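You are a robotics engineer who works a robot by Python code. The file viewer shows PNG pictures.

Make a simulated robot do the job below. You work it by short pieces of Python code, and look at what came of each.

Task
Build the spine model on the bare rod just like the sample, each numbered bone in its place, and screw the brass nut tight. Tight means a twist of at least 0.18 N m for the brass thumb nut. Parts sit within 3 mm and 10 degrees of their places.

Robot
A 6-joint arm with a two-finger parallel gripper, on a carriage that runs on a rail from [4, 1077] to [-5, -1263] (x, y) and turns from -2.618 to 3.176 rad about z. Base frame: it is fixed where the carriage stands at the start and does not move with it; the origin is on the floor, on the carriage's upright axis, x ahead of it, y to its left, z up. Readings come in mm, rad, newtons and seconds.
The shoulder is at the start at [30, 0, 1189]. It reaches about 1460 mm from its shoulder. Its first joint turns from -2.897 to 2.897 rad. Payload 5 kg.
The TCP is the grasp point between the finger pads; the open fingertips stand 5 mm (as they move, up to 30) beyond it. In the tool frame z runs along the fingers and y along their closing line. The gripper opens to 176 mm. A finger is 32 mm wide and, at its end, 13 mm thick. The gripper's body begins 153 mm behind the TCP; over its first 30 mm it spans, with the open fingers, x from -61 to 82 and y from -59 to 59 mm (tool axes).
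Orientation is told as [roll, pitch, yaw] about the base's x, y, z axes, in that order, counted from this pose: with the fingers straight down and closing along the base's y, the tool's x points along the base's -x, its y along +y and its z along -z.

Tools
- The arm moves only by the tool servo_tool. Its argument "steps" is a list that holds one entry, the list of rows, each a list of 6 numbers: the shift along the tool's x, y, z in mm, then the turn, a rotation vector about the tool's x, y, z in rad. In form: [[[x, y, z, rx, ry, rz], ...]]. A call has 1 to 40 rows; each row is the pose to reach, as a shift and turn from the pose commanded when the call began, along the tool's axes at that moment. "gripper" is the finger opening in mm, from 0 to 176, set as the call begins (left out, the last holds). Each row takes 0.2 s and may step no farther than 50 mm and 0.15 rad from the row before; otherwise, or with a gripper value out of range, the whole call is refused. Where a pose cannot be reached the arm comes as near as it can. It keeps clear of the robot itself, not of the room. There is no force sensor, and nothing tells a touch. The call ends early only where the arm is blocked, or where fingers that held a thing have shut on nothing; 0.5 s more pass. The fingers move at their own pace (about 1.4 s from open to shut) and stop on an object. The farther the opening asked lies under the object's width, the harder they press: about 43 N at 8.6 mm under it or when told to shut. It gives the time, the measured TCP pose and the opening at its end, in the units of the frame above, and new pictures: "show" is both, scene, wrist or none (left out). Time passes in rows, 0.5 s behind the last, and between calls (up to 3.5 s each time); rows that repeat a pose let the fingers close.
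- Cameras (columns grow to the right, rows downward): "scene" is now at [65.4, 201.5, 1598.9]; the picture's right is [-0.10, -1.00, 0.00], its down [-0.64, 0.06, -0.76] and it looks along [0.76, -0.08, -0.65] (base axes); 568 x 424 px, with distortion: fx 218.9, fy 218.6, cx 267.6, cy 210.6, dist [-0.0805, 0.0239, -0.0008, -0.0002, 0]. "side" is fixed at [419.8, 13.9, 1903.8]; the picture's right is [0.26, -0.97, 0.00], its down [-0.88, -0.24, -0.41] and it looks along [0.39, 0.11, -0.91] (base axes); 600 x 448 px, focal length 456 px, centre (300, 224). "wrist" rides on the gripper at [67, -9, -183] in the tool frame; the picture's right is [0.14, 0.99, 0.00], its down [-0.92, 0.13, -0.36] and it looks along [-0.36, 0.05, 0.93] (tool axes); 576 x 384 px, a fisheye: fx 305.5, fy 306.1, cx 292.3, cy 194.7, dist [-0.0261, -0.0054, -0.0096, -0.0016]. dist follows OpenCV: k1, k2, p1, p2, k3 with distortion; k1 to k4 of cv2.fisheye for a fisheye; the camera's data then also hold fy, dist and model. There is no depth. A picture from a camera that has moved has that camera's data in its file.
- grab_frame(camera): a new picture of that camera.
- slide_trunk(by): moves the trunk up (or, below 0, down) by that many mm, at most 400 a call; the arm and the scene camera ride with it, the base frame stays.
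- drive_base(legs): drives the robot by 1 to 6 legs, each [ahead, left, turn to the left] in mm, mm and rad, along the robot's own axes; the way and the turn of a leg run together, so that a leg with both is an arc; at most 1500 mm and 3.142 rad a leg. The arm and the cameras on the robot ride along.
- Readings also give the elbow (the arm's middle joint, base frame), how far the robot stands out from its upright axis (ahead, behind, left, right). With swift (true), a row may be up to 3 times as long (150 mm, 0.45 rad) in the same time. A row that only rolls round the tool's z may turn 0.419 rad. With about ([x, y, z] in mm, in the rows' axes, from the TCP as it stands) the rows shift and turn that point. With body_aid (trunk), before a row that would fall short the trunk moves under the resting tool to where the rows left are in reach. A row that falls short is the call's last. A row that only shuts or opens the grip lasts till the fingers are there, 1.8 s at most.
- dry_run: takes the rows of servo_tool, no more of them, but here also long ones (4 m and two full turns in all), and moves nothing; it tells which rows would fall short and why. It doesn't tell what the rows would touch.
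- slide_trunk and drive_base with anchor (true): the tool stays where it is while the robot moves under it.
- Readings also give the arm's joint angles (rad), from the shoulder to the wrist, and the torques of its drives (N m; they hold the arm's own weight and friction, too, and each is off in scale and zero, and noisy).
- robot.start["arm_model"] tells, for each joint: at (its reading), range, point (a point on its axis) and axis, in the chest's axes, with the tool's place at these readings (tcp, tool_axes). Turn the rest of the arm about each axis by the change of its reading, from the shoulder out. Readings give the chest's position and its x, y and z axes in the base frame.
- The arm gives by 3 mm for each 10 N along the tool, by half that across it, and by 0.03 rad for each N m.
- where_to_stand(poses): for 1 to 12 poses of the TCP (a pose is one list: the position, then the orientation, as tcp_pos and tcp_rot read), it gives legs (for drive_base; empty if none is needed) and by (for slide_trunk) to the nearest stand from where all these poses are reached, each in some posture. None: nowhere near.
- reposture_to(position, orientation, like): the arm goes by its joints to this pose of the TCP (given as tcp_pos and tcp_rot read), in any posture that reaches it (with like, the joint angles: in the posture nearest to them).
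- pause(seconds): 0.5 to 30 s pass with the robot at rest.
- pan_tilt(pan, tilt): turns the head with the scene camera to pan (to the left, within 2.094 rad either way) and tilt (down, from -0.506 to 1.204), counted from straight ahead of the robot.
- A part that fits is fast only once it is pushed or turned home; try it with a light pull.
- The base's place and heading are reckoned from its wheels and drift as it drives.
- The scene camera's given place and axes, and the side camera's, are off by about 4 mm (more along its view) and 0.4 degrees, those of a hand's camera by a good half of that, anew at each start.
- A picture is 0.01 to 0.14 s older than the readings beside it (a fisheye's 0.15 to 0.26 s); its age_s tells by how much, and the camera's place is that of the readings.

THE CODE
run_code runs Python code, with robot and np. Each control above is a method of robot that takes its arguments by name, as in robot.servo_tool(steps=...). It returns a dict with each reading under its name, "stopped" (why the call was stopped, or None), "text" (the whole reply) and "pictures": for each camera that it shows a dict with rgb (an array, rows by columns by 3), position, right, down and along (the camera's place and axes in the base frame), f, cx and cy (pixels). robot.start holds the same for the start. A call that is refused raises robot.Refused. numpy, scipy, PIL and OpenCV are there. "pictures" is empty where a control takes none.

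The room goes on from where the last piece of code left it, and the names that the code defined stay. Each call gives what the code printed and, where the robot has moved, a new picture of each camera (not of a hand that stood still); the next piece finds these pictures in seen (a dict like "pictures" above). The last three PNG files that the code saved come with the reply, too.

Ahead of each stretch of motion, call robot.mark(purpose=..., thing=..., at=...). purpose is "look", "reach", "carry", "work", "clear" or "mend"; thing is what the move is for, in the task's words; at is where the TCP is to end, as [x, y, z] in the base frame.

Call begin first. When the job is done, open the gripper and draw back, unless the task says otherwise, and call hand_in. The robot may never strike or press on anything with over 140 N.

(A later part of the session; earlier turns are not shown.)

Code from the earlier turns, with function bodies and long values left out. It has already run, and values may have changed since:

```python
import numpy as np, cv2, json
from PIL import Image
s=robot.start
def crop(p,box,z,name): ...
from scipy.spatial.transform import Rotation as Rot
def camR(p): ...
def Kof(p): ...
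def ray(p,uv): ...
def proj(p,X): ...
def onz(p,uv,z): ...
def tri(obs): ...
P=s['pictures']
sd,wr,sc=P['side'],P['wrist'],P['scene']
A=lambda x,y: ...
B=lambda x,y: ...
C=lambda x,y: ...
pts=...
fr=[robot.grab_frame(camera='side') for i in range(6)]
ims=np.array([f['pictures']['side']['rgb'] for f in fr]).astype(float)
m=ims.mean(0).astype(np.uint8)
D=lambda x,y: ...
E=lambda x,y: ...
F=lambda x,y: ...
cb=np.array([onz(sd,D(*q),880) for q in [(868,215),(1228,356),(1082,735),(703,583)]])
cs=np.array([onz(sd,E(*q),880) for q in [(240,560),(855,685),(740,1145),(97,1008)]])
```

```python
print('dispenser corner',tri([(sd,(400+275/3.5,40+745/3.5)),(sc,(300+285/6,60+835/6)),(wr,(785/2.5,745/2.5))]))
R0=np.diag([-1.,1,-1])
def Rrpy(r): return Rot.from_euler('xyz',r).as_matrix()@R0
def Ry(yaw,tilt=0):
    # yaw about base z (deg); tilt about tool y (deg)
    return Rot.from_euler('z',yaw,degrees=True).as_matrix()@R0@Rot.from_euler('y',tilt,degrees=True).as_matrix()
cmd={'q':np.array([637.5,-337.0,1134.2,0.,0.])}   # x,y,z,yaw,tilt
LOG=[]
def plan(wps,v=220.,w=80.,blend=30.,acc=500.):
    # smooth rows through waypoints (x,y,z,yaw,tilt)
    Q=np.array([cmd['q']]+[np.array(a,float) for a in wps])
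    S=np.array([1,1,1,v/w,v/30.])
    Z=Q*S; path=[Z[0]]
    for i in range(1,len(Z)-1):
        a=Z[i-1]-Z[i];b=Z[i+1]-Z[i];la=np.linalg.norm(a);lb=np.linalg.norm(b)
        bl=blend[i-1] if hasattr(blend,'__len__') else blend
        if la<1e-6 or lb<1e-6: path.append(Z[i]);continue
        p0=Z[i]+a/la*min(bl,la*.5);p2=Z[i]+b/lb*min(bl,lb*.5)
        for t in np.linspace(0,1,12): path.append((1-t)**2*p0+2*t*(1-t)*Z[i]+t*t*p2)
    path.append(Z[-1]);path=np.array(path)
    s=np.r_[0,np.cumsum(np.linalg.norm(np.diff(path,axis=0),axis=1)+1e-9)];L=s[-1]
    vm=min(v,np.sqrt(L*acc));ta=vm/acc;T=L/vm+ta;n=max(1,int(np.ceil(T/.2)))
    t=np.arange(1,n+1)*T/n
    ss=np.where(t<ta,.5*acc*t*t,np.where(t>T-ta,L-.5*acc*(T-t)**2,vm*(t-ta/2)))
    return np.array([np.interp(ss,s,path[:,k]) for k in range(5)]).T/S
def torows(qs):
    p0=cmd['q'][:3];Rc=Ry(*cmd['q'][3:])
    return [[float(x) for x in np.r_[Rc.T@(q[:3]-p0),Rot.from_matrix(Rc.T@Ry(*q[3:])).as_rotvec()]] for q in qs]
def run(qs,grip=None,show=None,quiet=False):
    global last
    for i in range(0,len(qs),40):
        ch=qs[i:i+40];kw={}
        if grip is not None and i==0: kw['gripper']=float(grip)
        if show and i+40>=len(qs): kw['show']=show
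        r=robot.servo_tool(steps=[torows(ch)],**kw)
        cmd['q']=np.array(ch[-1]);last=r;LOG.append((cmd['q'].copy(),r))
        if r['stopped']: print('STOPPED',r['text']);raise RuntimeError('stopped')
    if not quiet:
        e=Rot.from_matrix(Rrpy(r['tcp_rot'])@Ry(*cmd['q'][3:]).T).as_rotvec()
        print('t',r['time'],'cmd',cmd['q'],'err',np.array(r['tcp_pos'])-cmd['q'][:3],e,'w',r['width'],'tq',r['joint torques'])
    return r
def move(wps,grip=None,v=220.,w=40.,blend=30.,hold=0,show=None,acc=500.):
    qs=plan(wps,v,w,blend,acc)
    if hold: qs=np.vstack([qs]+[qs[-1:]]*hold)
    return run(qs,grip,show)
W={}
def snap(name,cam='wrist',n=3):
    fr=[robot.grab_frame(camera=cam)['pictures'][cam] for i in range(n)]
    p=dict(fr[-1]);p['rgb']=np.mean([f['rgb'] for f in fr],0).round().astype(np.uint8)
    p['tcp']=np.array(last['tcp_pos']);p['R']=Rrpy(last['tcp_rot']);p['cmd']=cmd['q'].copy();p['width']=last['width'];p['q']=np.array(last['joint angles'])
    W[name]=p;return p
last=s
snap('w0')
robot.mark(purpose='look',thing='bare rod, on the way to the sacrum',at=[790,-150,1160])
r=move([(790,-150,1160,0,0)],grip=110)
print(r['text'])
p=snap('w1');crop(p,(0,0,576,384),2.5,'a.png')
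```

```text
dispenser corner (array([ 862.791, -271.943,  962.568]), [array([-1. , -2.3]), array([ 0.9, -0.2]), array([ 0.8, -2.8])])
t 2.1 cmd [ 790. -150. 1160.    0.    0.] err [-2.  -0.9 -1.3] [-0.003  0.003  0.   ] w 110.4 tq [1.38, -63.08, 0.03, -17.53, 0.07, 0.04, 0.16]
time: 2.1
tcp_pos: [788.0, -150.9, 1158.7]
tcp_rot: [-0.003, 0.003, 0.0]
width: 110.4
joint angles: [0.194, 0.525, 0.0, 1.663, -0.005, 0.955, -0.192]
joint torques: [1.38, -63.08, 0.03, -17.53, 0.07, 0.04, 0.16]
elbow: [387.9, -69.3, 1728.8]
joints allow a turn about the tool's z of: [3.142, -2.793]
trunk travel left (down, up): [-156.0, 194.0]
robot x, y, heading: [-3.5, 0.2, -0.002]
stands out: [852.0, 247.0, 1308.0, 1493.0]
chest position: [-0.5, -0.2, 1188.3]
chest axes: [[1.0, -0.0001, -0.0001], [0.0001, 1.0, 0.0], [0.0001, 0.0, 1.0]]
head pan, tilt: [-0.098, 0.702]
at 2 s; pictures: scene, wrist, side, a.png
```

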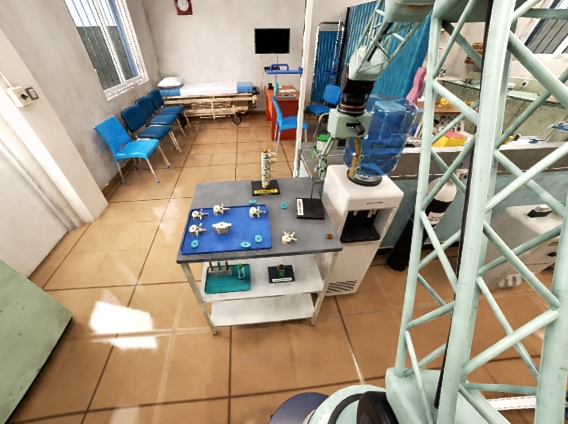

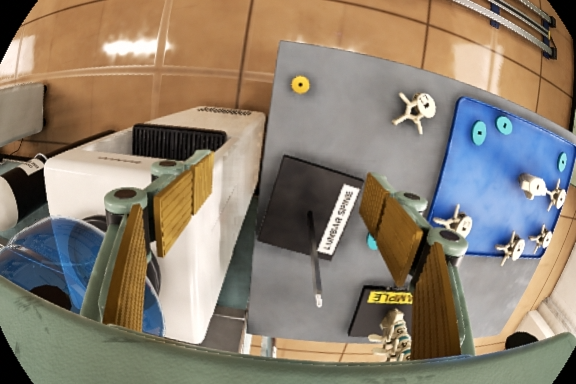

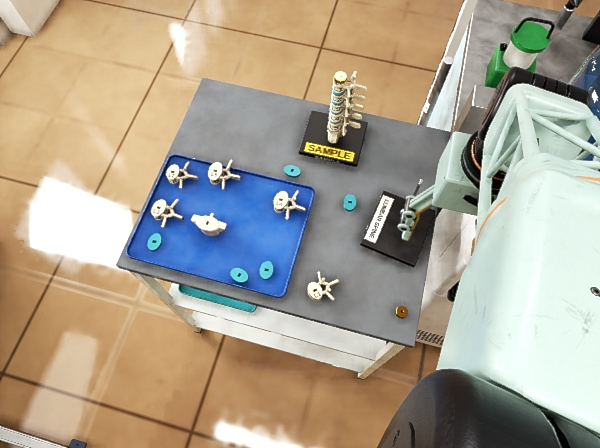

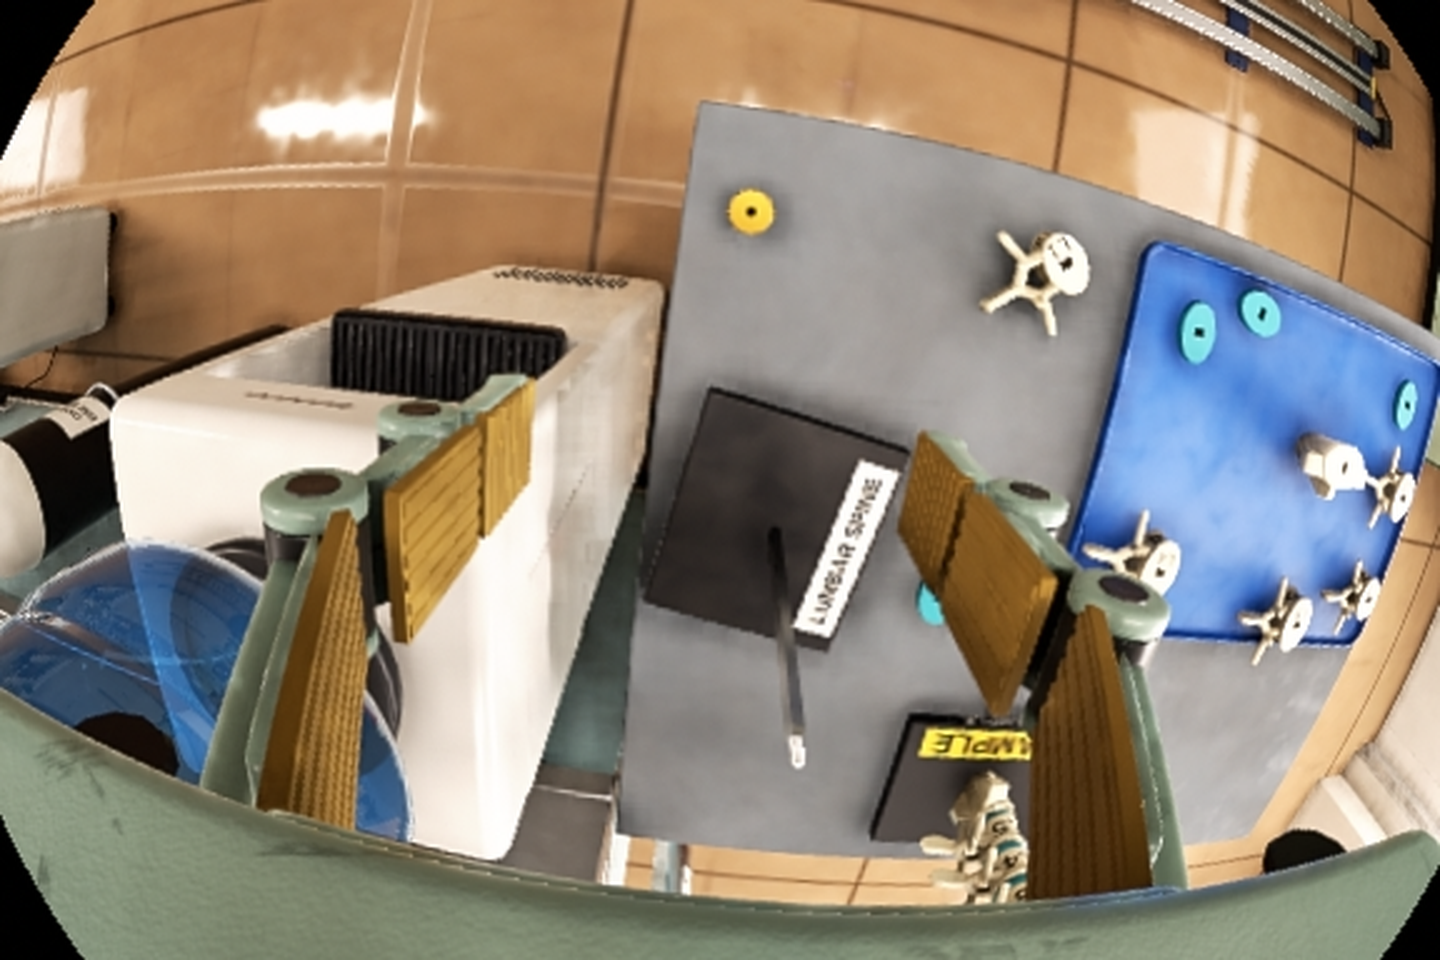

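```python
from PIL import ImageDraw
def zoom(p,c,h,z,name=None,marks=None,hy=None,gamma=1.0,interp=Image.BICUBIC):
    hy=hy or h
    x0=int(round(c[0]))-h;y0=int(round(c[1]))-hy
    a=p['rgb']
    if gamma!=1: a=(255*(a/255.)**gamma).astype(np.uint8)
    im=Image.fromarray(a).crop((x0,y0,x0+2*h,y0+2*hy)).resize((2*h*z,2*hy*z),interp)
    d=ImageDraw.Draw(im);st=5 if h<=30 else 10
    for x in range(x0,x0+2*h):
        if x%st==0: X=(x-x0+.5)*z;d.line([(X,0),(X,8)],fill=(255,0,0));d.text((X-8,9),str(x),fill=(255,0,0))
    for y in range(y0,y0+2*hy):
        if y%st==0: Y=(y-y0+.5)*z;d.line([(0,Y),(8,Y)],fill=(255,0,0));d.text((10,Y-5),str(y),fill=(255,0,0))
    for i,mk in enumerate(marks or []):
        col=[(255,0,0),(0,255,0),(255,0,255),(255,255,0),(0,128,255)][i%5]
        q=(np.array(mk,float).reshape(-1,2)-[x0,y0]+.5)*z
        if len(q)==1:
            X,Y=q[0];d.line([(X-6,Y),(X+6,Y)],fill=col);d.line([(X,Y-6),(X,Y+6)],fill=col)
        else: d.line([tuple(a) for a in q],fill=col)
    if name: im.save(name);print(name,'origin',x0,y0,'z',z)
    return im
def sheet(ims,name,cols=None):
    cols=cols or len(ims);w=max(i.width for i in ims);h=max(i.height for i in ims)
    S=Image.new('RGB',(w*cols,h*((len(ims)+cols-1)//cols)))
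    for k,i in enumerate(ims): S.paste(i,((k%cols)*w,(k//cols)*h))
    S.save(name)
p=W['w1']
zoom(p,(316,258),30,10,'a.png',hy=60,gamma=.7)
zoom(p,(390,325),45,12,'b.png')
zoom(p,(415,110),30,16,'c.png')
print(tri([(p,(318.7,305)),(sd,D(1128,140)),(sc,C(1019,232))]))
print(tri([(p,(309.5,212)),(wr,B(351,840))]))
print(tri([(p,(300,84.3)),(wr,B(390,333))]))
for k in W:
    p=W[k];print(p['R'].T@(p['position']-p['tcp']),camR(p)@p['R'])
```

```text
a.png origin 286 198 z 10
b.png origin 345 280 z 12
c.png origin 385 80 z 16
(array([ 921.736, -102.427, 1108.515]), [array([ 2.5, -2.8]), array([ 0.7, -2. ]), array([0.4, 0.2])])
(array([ 927.343, -103.496,  876.145]), [array([-0.5,  0.5]), array([ 0.4, -0.4])])
(array([ 722.865, -148.721,  865.634]), [array([-0.2,  0.2]), array([ 0.2, -0.2])])
[  67.19    -9.584 -182.91 ] [[ 0.138  0.99   0.001]
 [-0.923  0.13  -0.363]
 [-0.36   0.049  0.932]]
[  66.854   -8.553 -184.375] [[ 0.138  0.99   0.001]
 [-0.923  0.129 -0.362]
 [-0.358  0.049  0.932]]
at 2 s; pictures: a.png, b.png, c.png
```

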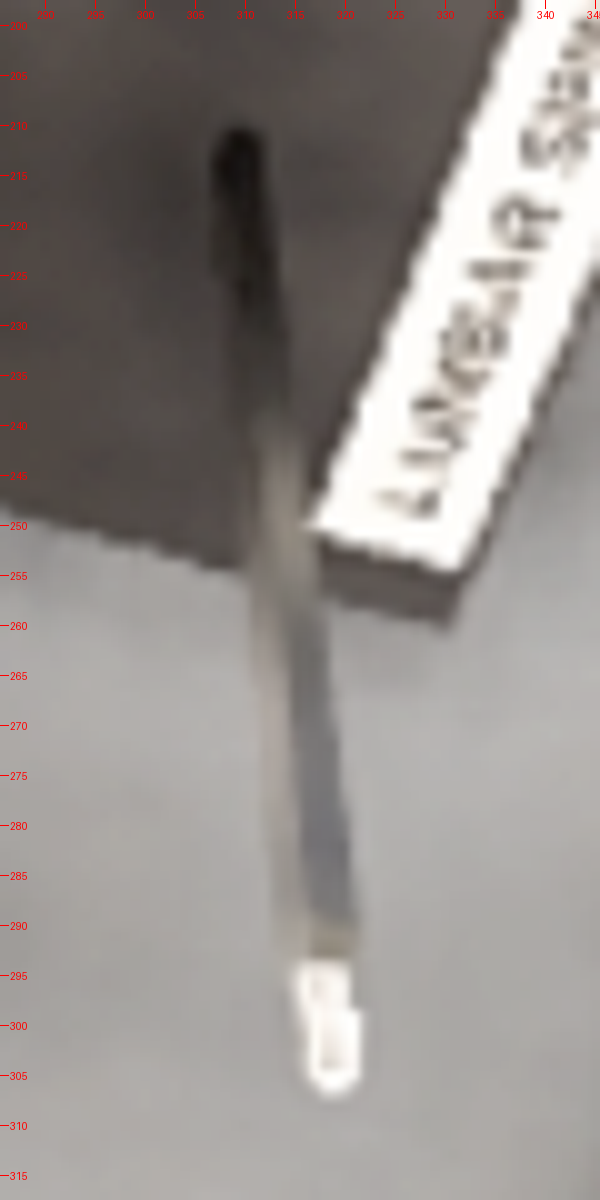

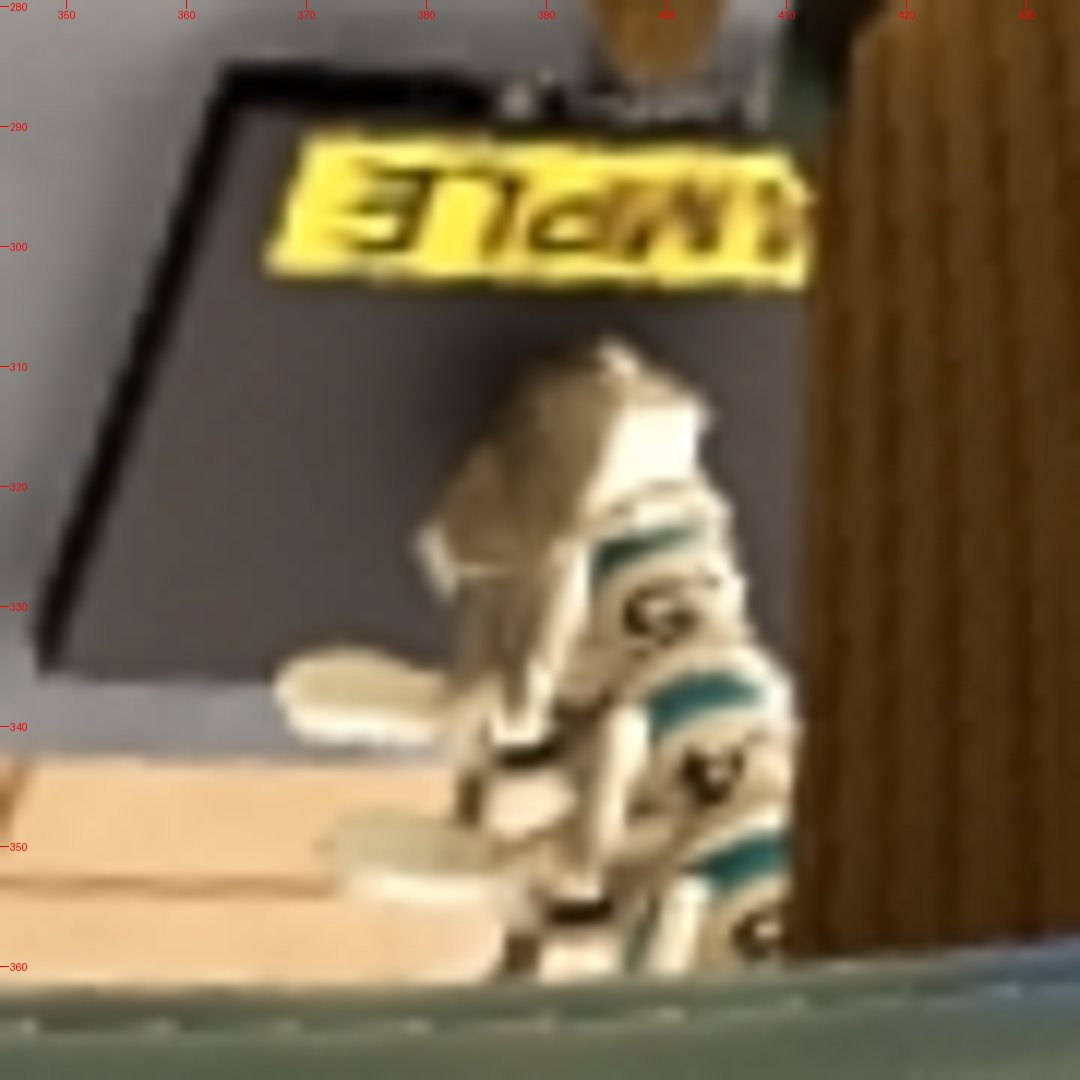

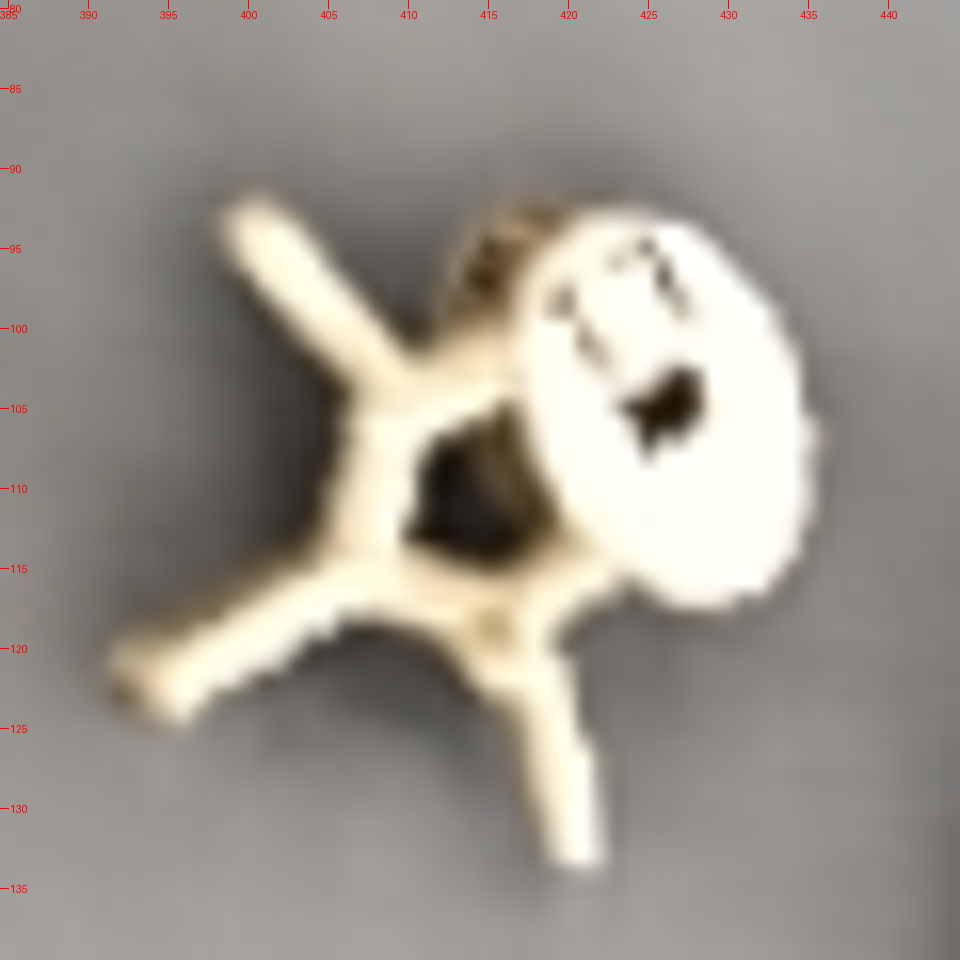

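```python
robot.mark(purpose='look',thing='bare rod, on the way to the sacrum',at=[922,-102,1160])
r=move([(922,-102,1160,-10,0)],hold=1)
p=snap('w2');crop(p,(0,0,576,384),2.5,'a.png')
zoom(p,proj(p,[922,-102,1040])[0],30,16,'b.png',gamma=.7)
for k in W:
    p=W[k];print(p['R'].T@(p['position']-p['tcp']),p['position'],p['tcp'],p['q'])
for i in range(3):
    f=robot.grab_frame(camera='wrist')['pictures']['wrist'];print(f['position'],f['right'],f['along'],f['age_s'])
```

```text
t 4.0 cmd [ 922. -102. 1160.  -10.    0.] err [-0.3 -1.2  0.4] [0.002 0.002 0.002] w 110.4 tq [2.22, -74.94, 0.11, -19.83, 0.17, 0.45, 0.2]
b.png origin 263 119 z 16
[  67.19    -9.584 -182.91 ] [ 570.3 -346.5 1317.4] [ 637.5 -336.8 1134.5] [ 0.506  0.445  0.     1.876  0.     0.819 -0.506]
[  66.854   -8.553 -184.375] [ 721.7 -158.9 1343.3] [ 788.  -150.9 1158.7] [ 0.194  0.525  0.     1.663 -0.005  0.955 -0.192]
[  67.21    -8.673 -183.984] [ 854.3 -100.6 1344.5] [ 921.7 -103.2 1160.4] [0.113 0.705 0.    1.309 0.002 1.131 0.058]
[ 854.3 -100.6 1344.5] [ 0.035  0.999 -0.001] [ 0.359 -0.013 -0.933] 0.204
[ 854.3 -100.6 1344.5] [ 0.035  0.999 -0.001] [ 0.359 -0.013 -0.933] 0.204
[ 854.3 -100.6 1344.5] [ 0.035  0.999 -0.001] [ 0.359 -0.013 -0.933] 0.204
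at 4 s; pictures: scene, wrist, side, a.png, b.png
```

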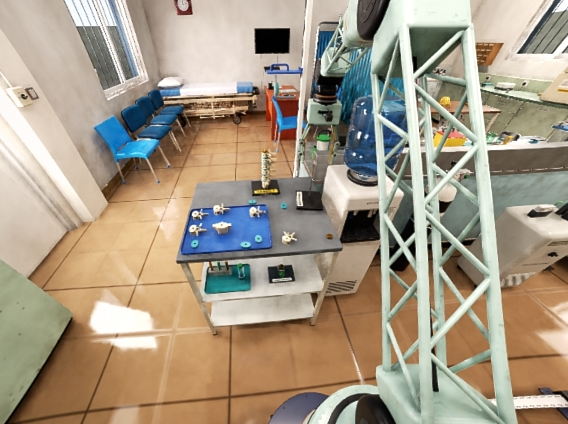

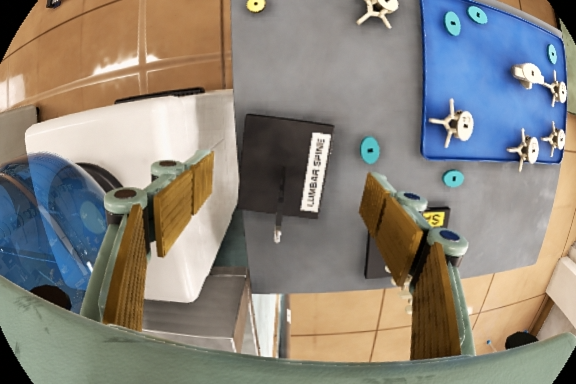

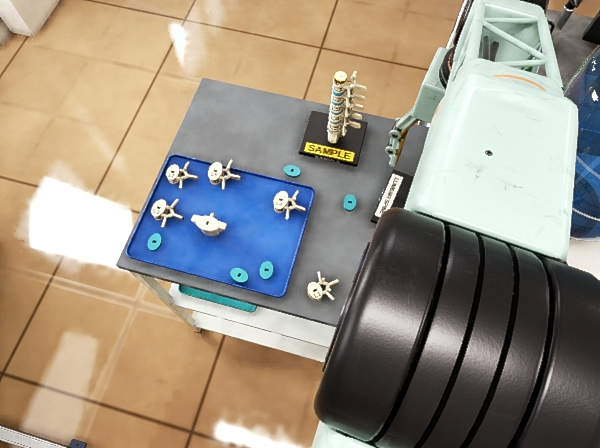

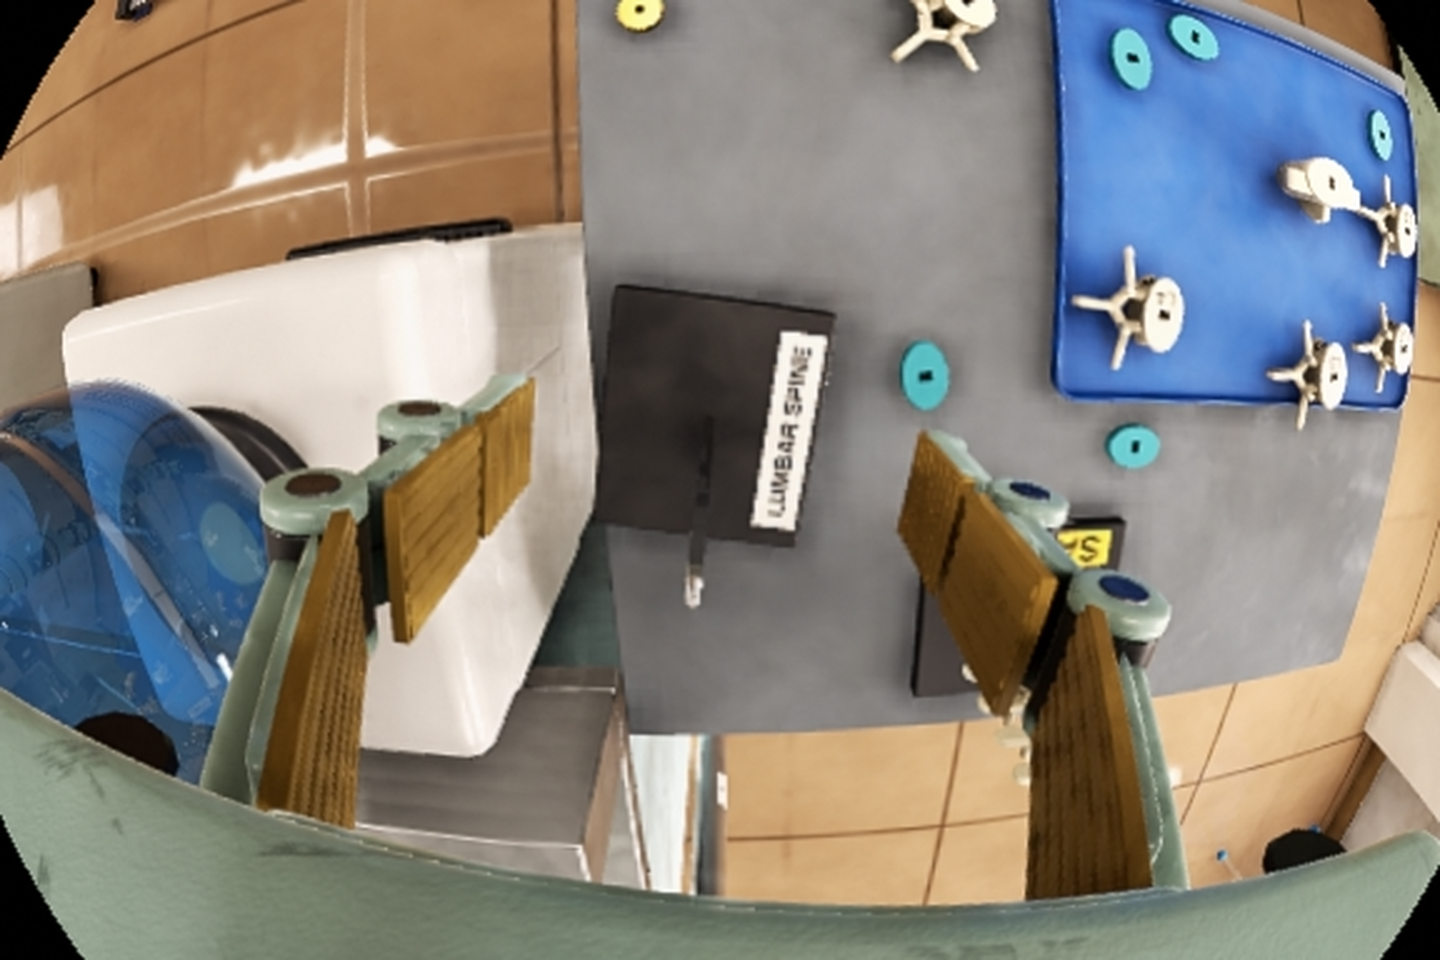

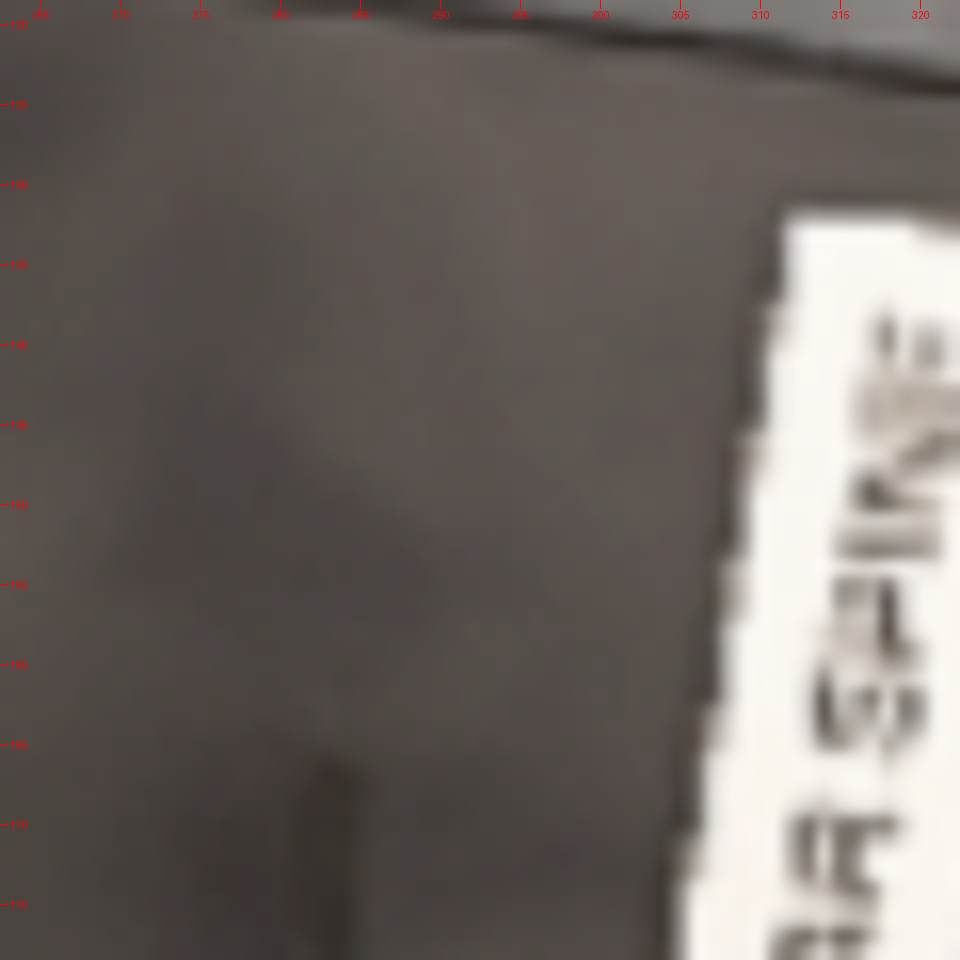

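```python
s2=snap('s2','side');c2=snap('c2','scene')
p=W['w2']
G=lambda x,y:(x/2.5-.5,y/2.5-.5)
c_now=np.array([onz(p,G(*q),877) for q in [(794,546),(597,522),(617,289),(835,319)]])
c_old=np.array([onz(W['w1'],G(*q),877) for q in [(827,651),(645,598),(713,394),(908,459)]])
for c in (c_old,c_now):
    print(c,c.mean(0))
    for i in range(4):
        d=c[(i+1)%4]-c[i];print(np.linalg.norm(d),np.degrees(np.arctan2(d[1],d[0])))
for nm,a,b in [('nut',(751,212),(640,11)),('d3',(1199,331),(1133,58)),('d4',(1261,314),(1195,37)),('bD',(1165,565),(1165,315))]:
    print(nm,tri([(W['w1'],G(*a)),(p,G(*b))]))
sheet([zoom(sd,(395,200),60,6,hy=75),zoom(s2,(395,200),60,6,hy=75)],'a.png')
sheet([zoom(sc,(312,180),40,8,hy=60),zoom(c2,(312,180),40,8,hy=60)],'b.png')
zoom(p,(280,205),30,12,'c.png',gamma=.7,hy=45)
```

```text
[[1015.551  -49.509  877.   ]
 [ 989.522 -184.732  877.   ]
 [ 838.455 -156.212  877.   ]
 [ 863.025  -24.008  877.   ]] [ 926.638 -103.615  877.   ]
137.70542168765675 -100.895774296293
153.73480012182395 169.30890279730167
134.46782844201633 79.47213196722339
154.6436933053121 -9.491598556143563
[[1077.862  -66.673  877.   ]
 [1055.726 -199.292  877.   ]
 [ 901.139 -173.334  877.   ]
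 [ 924.836  -39.715  877.   ]] [ 989.891 -119.754  877.   ]
134.4535222474043 -99.47618120920819
156.7516323279398 170.4679684146945
135.70386868669613 79.94346362399693
155.38329491204018 -9.991014053992696
nut (array([ 723.338, -150.518,  874.355]), [array([-1.2,  0.4]), array([ 1.1, -0.6])])
d3 (array([736.398, 173.026, 876.373]), [array([-1.3,  0.1]), array([ 1.3, -0.4])])
d4 (array([709.543, 226.933, 880.448]), [array([-1.1,  0.1]), array([ 1.1, -0.3])])
bD (array([914.309, 197.634, 883.047]), [array([-2.1,  0.2]), array([ 2.2, -0.7])])
c.png origin 250 160 z 12
at 4 s; pictures: a.png, b.png, c.png
```

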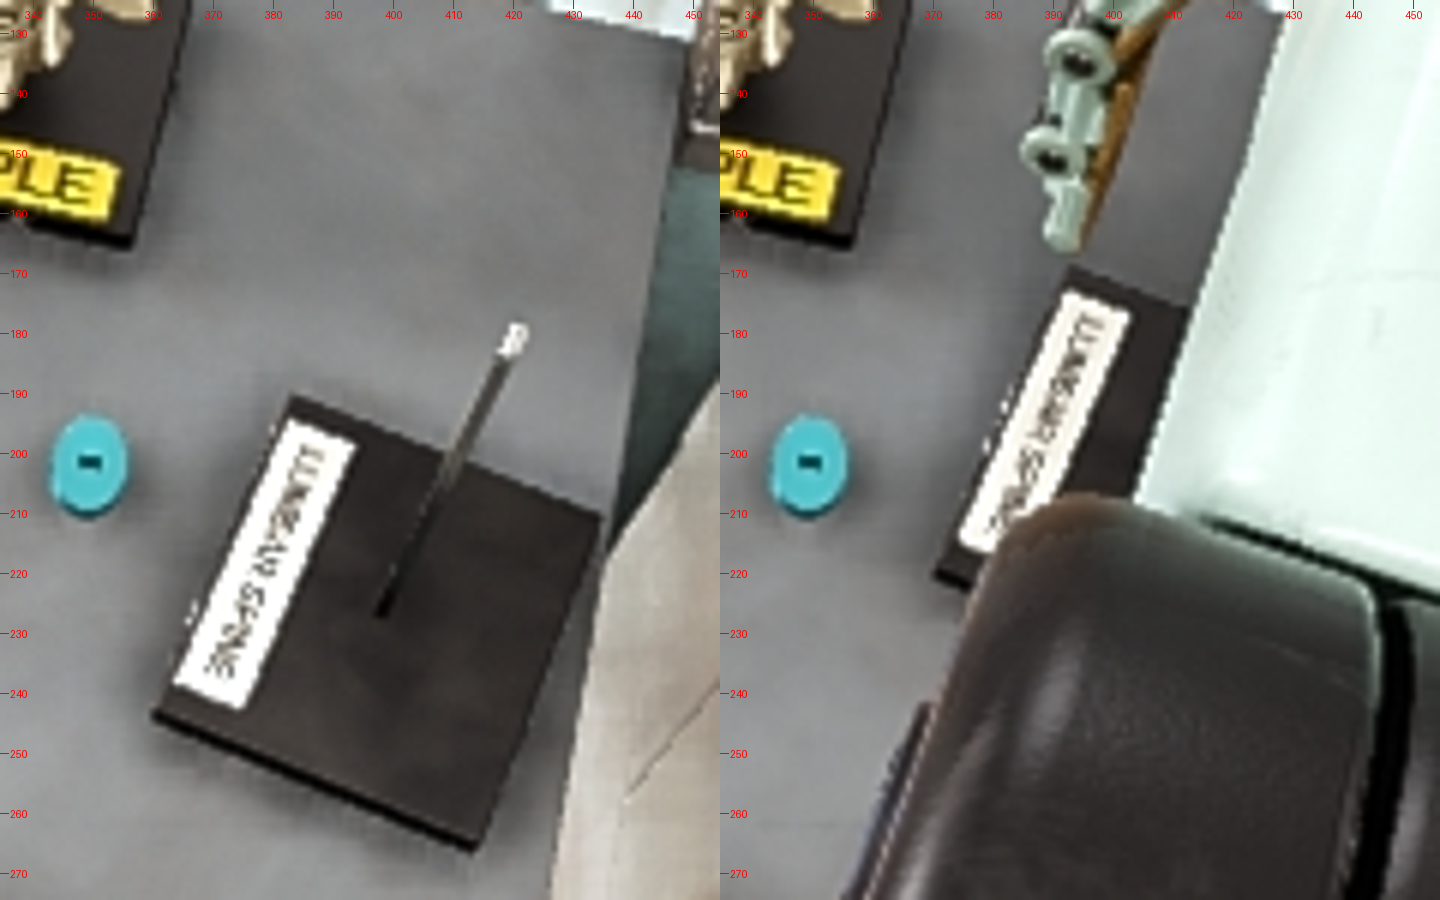

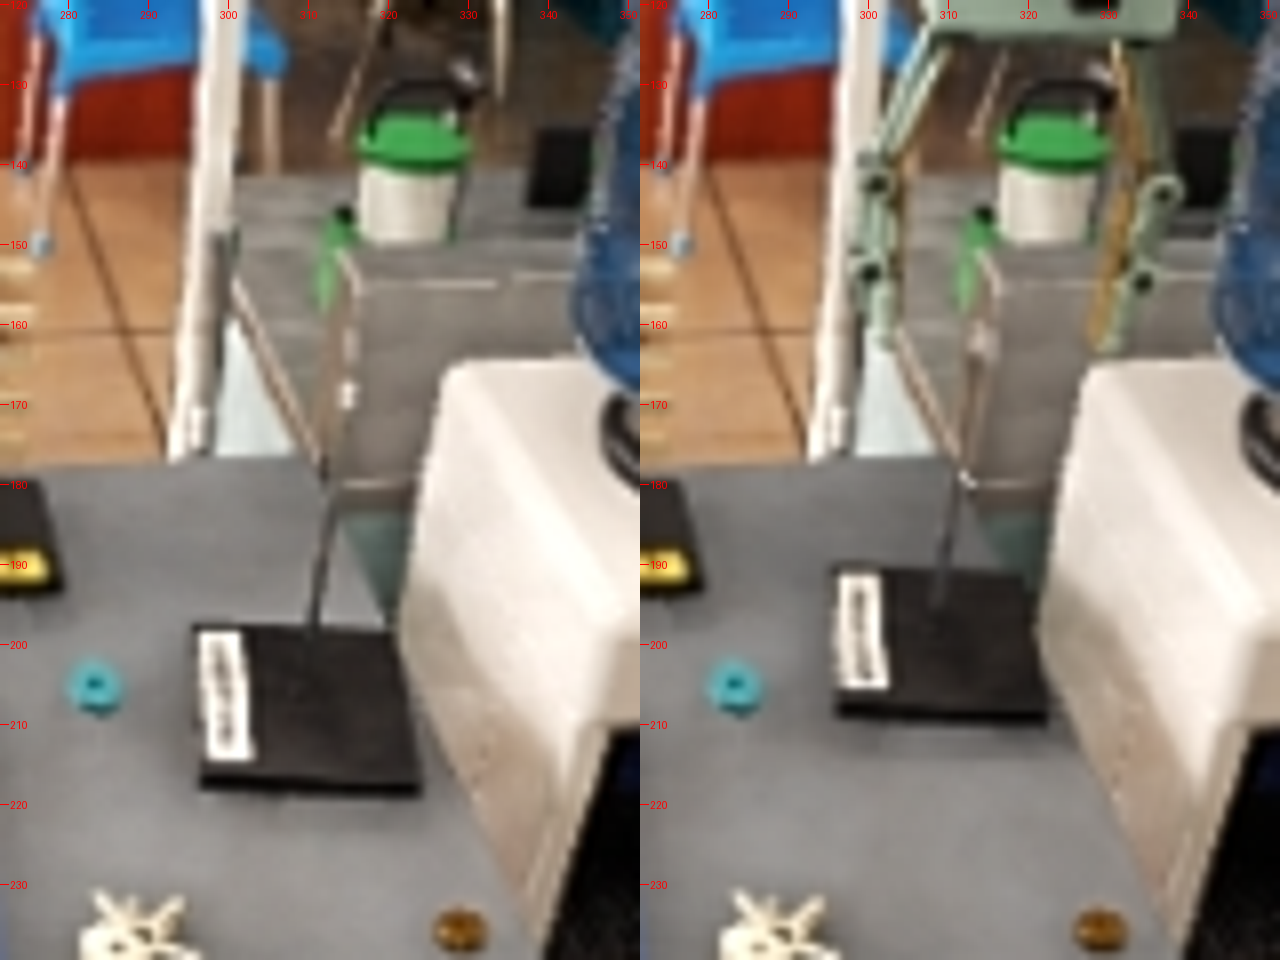

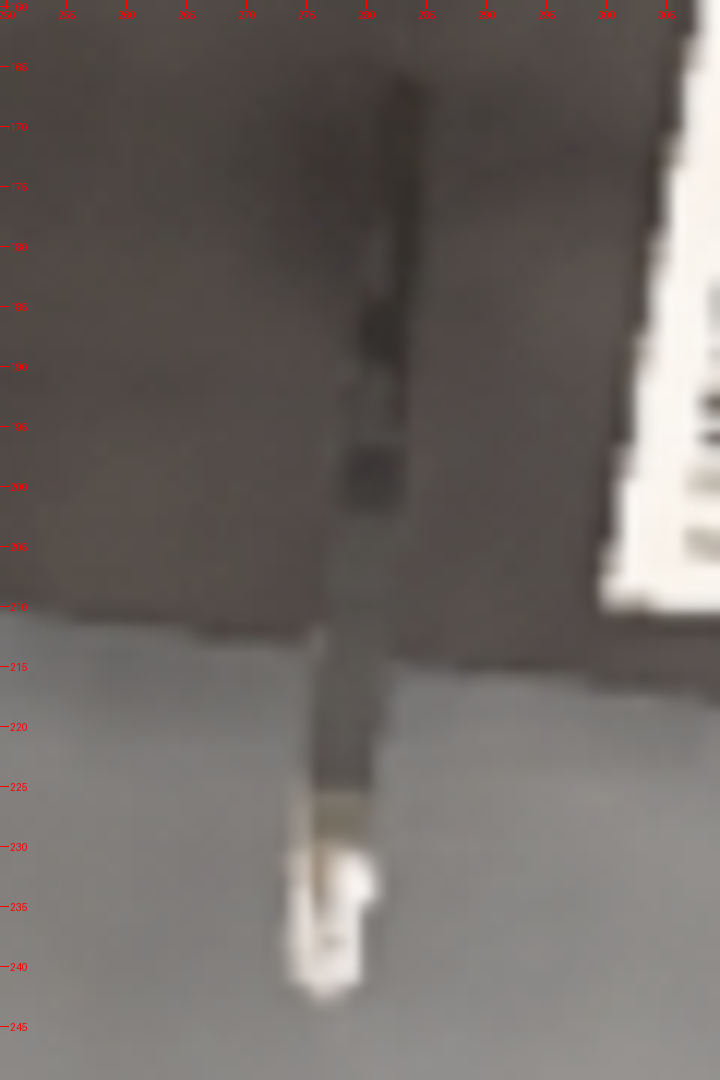

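```python
p=snap('w2b');print(p['position'],p['right'],p['along'],p['age_s'],W['w2']['position'],seen['wrist']['position'])
def shift(a,b,box):
    x0,y0,x1,y1=box
    A_=cv2.cvtColor(a['rgb'],cv2.COLOR_RGB2GRAY).astype(np.float32)[y0:y1,x0:x1];B_=cv2.cvtColor(b['rgb'],cv2.COLOR_RGB2GRAY).astype(np.float32)[y0:y1,x0:x1]
    cc,M=cv2.findTransformECC(A_,B_,np.eye(2,3,dtype=np.float32),cv2.MOTION_TRANSLATION);return M[:,2],cc
print(shift(W['w2'],p,(240,100,400,170)),shift(W['w2'],seen['wrist'],(240,100,400,170)))
print(tri([(p,(276.6,240)),(c2,(314.3,161))]),onz(p,(276.6,240),1110),onz(p,(283,168),877))
# fingertip corners in tool frame
def toolcam(p):
    q=dict(p);q['position']=CP.copy();q['right'],q['down'],q['along']=CR;return q
CP=np.mean([W[k]['R'].T@(W[k]['position']-W[k]['tcp']) for k in ['w0','w1','w2']],0)
CR=np.mean([camR(W[k])@W[k]['R'] for k in ['w0','w1','w2']],0)
def ony(p,uv,y):
    d=ray(p,uv); t=(y-p['position'][1])/d[:,1]; return (p['position']+d*t[:,None]).squeeze()
t=toolcam(p)
print(ony(t,[G(535,379),G(531,480)],-55.2),ony(t,[G(921,432),G(897,528)],55.2))
print(ony(t,[G(404,384),G(404,493)],-88),ony(t,[G(1048,471),G(1017,569)],88))
```

```text
[ 854.3 -100.6 1344.5] [ 0.035  0.999 -0.001] [ 0.359 -0.013 -0.933] 0.204 [ 854.3 -100.6 1344.5] [ 854.3 -100.6 1344.5]
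(array([0.003, 0.011], dtype=float32), 0.9999629890972004) (array([0.   , 0.001], dtype=float32), 0.999980513781113)
(array([ 989.876, -117.597, 1106.314]), [array([2.2, 0.9]), array([0.4, 0.1])]) [ 986.766 -119.25  1110.   ] [ 988.393 -120.467  877.   ]
[[ 15.821 -55.2    10.615]
 [-13.97  -55.2    12.632]] [[ 10.754  55.2    28.641]
 [-21.578  55.2    30.723]]
[[ 14.301 -88.     -2.853]
 [-16.227 -88.     -3.309]] [[ 11.659  88.      5.364]
 [-19.97   88.      6.793]]
at 4 s; pictures: none, as the robot has not moved
```

```python
robot.mark(purpose='reach',thing='sacrum',at=[860,270,1030])
r=move([(895,40,1150,25,0),(860,270,1030,100,0)],v=230,w=38,blend=80,hold=1)
p=snap('w3');crop(p,(0,0,576,384),2.5,'a.png')
s3=snap('s3','side');c3=snap('c3','scene')
sheet([zoom(p,proj(p,X)[0],24,12,gamma=2.2) for X in [(915,483,893),(945,379,893),(810,480,893),(912,195,893)]],'b.png',2)
print(r['text'])
```

```text
t 8.4 cmd [ 860.  270. 1030.  100.    0.] err [1.3 2.2 0.2] [-0.006 -0.     0.003] w 110.4 tq [2.53, -76.59, 0.75, -17.38, 0.08, 0.06, 0.1]
time: 8.4
tcp_pos: [861.3, 272.2, 1030.2]
tcp_rot: [0.001, 0.006, 1.748]
width: 110.4
joint angles: [-0.318, 0.764, 0.0, 1.491, -0.007, 0.888, -1.426]
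joint torques: [2.53, -76.59, 0.75, -17.38, 0.08, 0.06, 0.1]
elbow: [487.6, 152.4, 1627.0]
joints allow a turn about the tool's z of: [4.363, -1.571]
trunk travel left (down, up): [-156.0, 194.0]
robot x, y, heading: [-3.5, 0.2, -0.002]
stands out: [947.0, 247.0, 1308.0, 1493.0]
chest position: [-0.5, 0.1, 1188.3]
chest axes: [[1.0, 0.0, -0.0001], [0.0, 1.0, -0.0002], [0.0001, 0.0002, 1.0]]
head pan, tilt: [-0.098, 0.702]
at 8 s; pictures: scene, wrist, side, a.png, b.png
```

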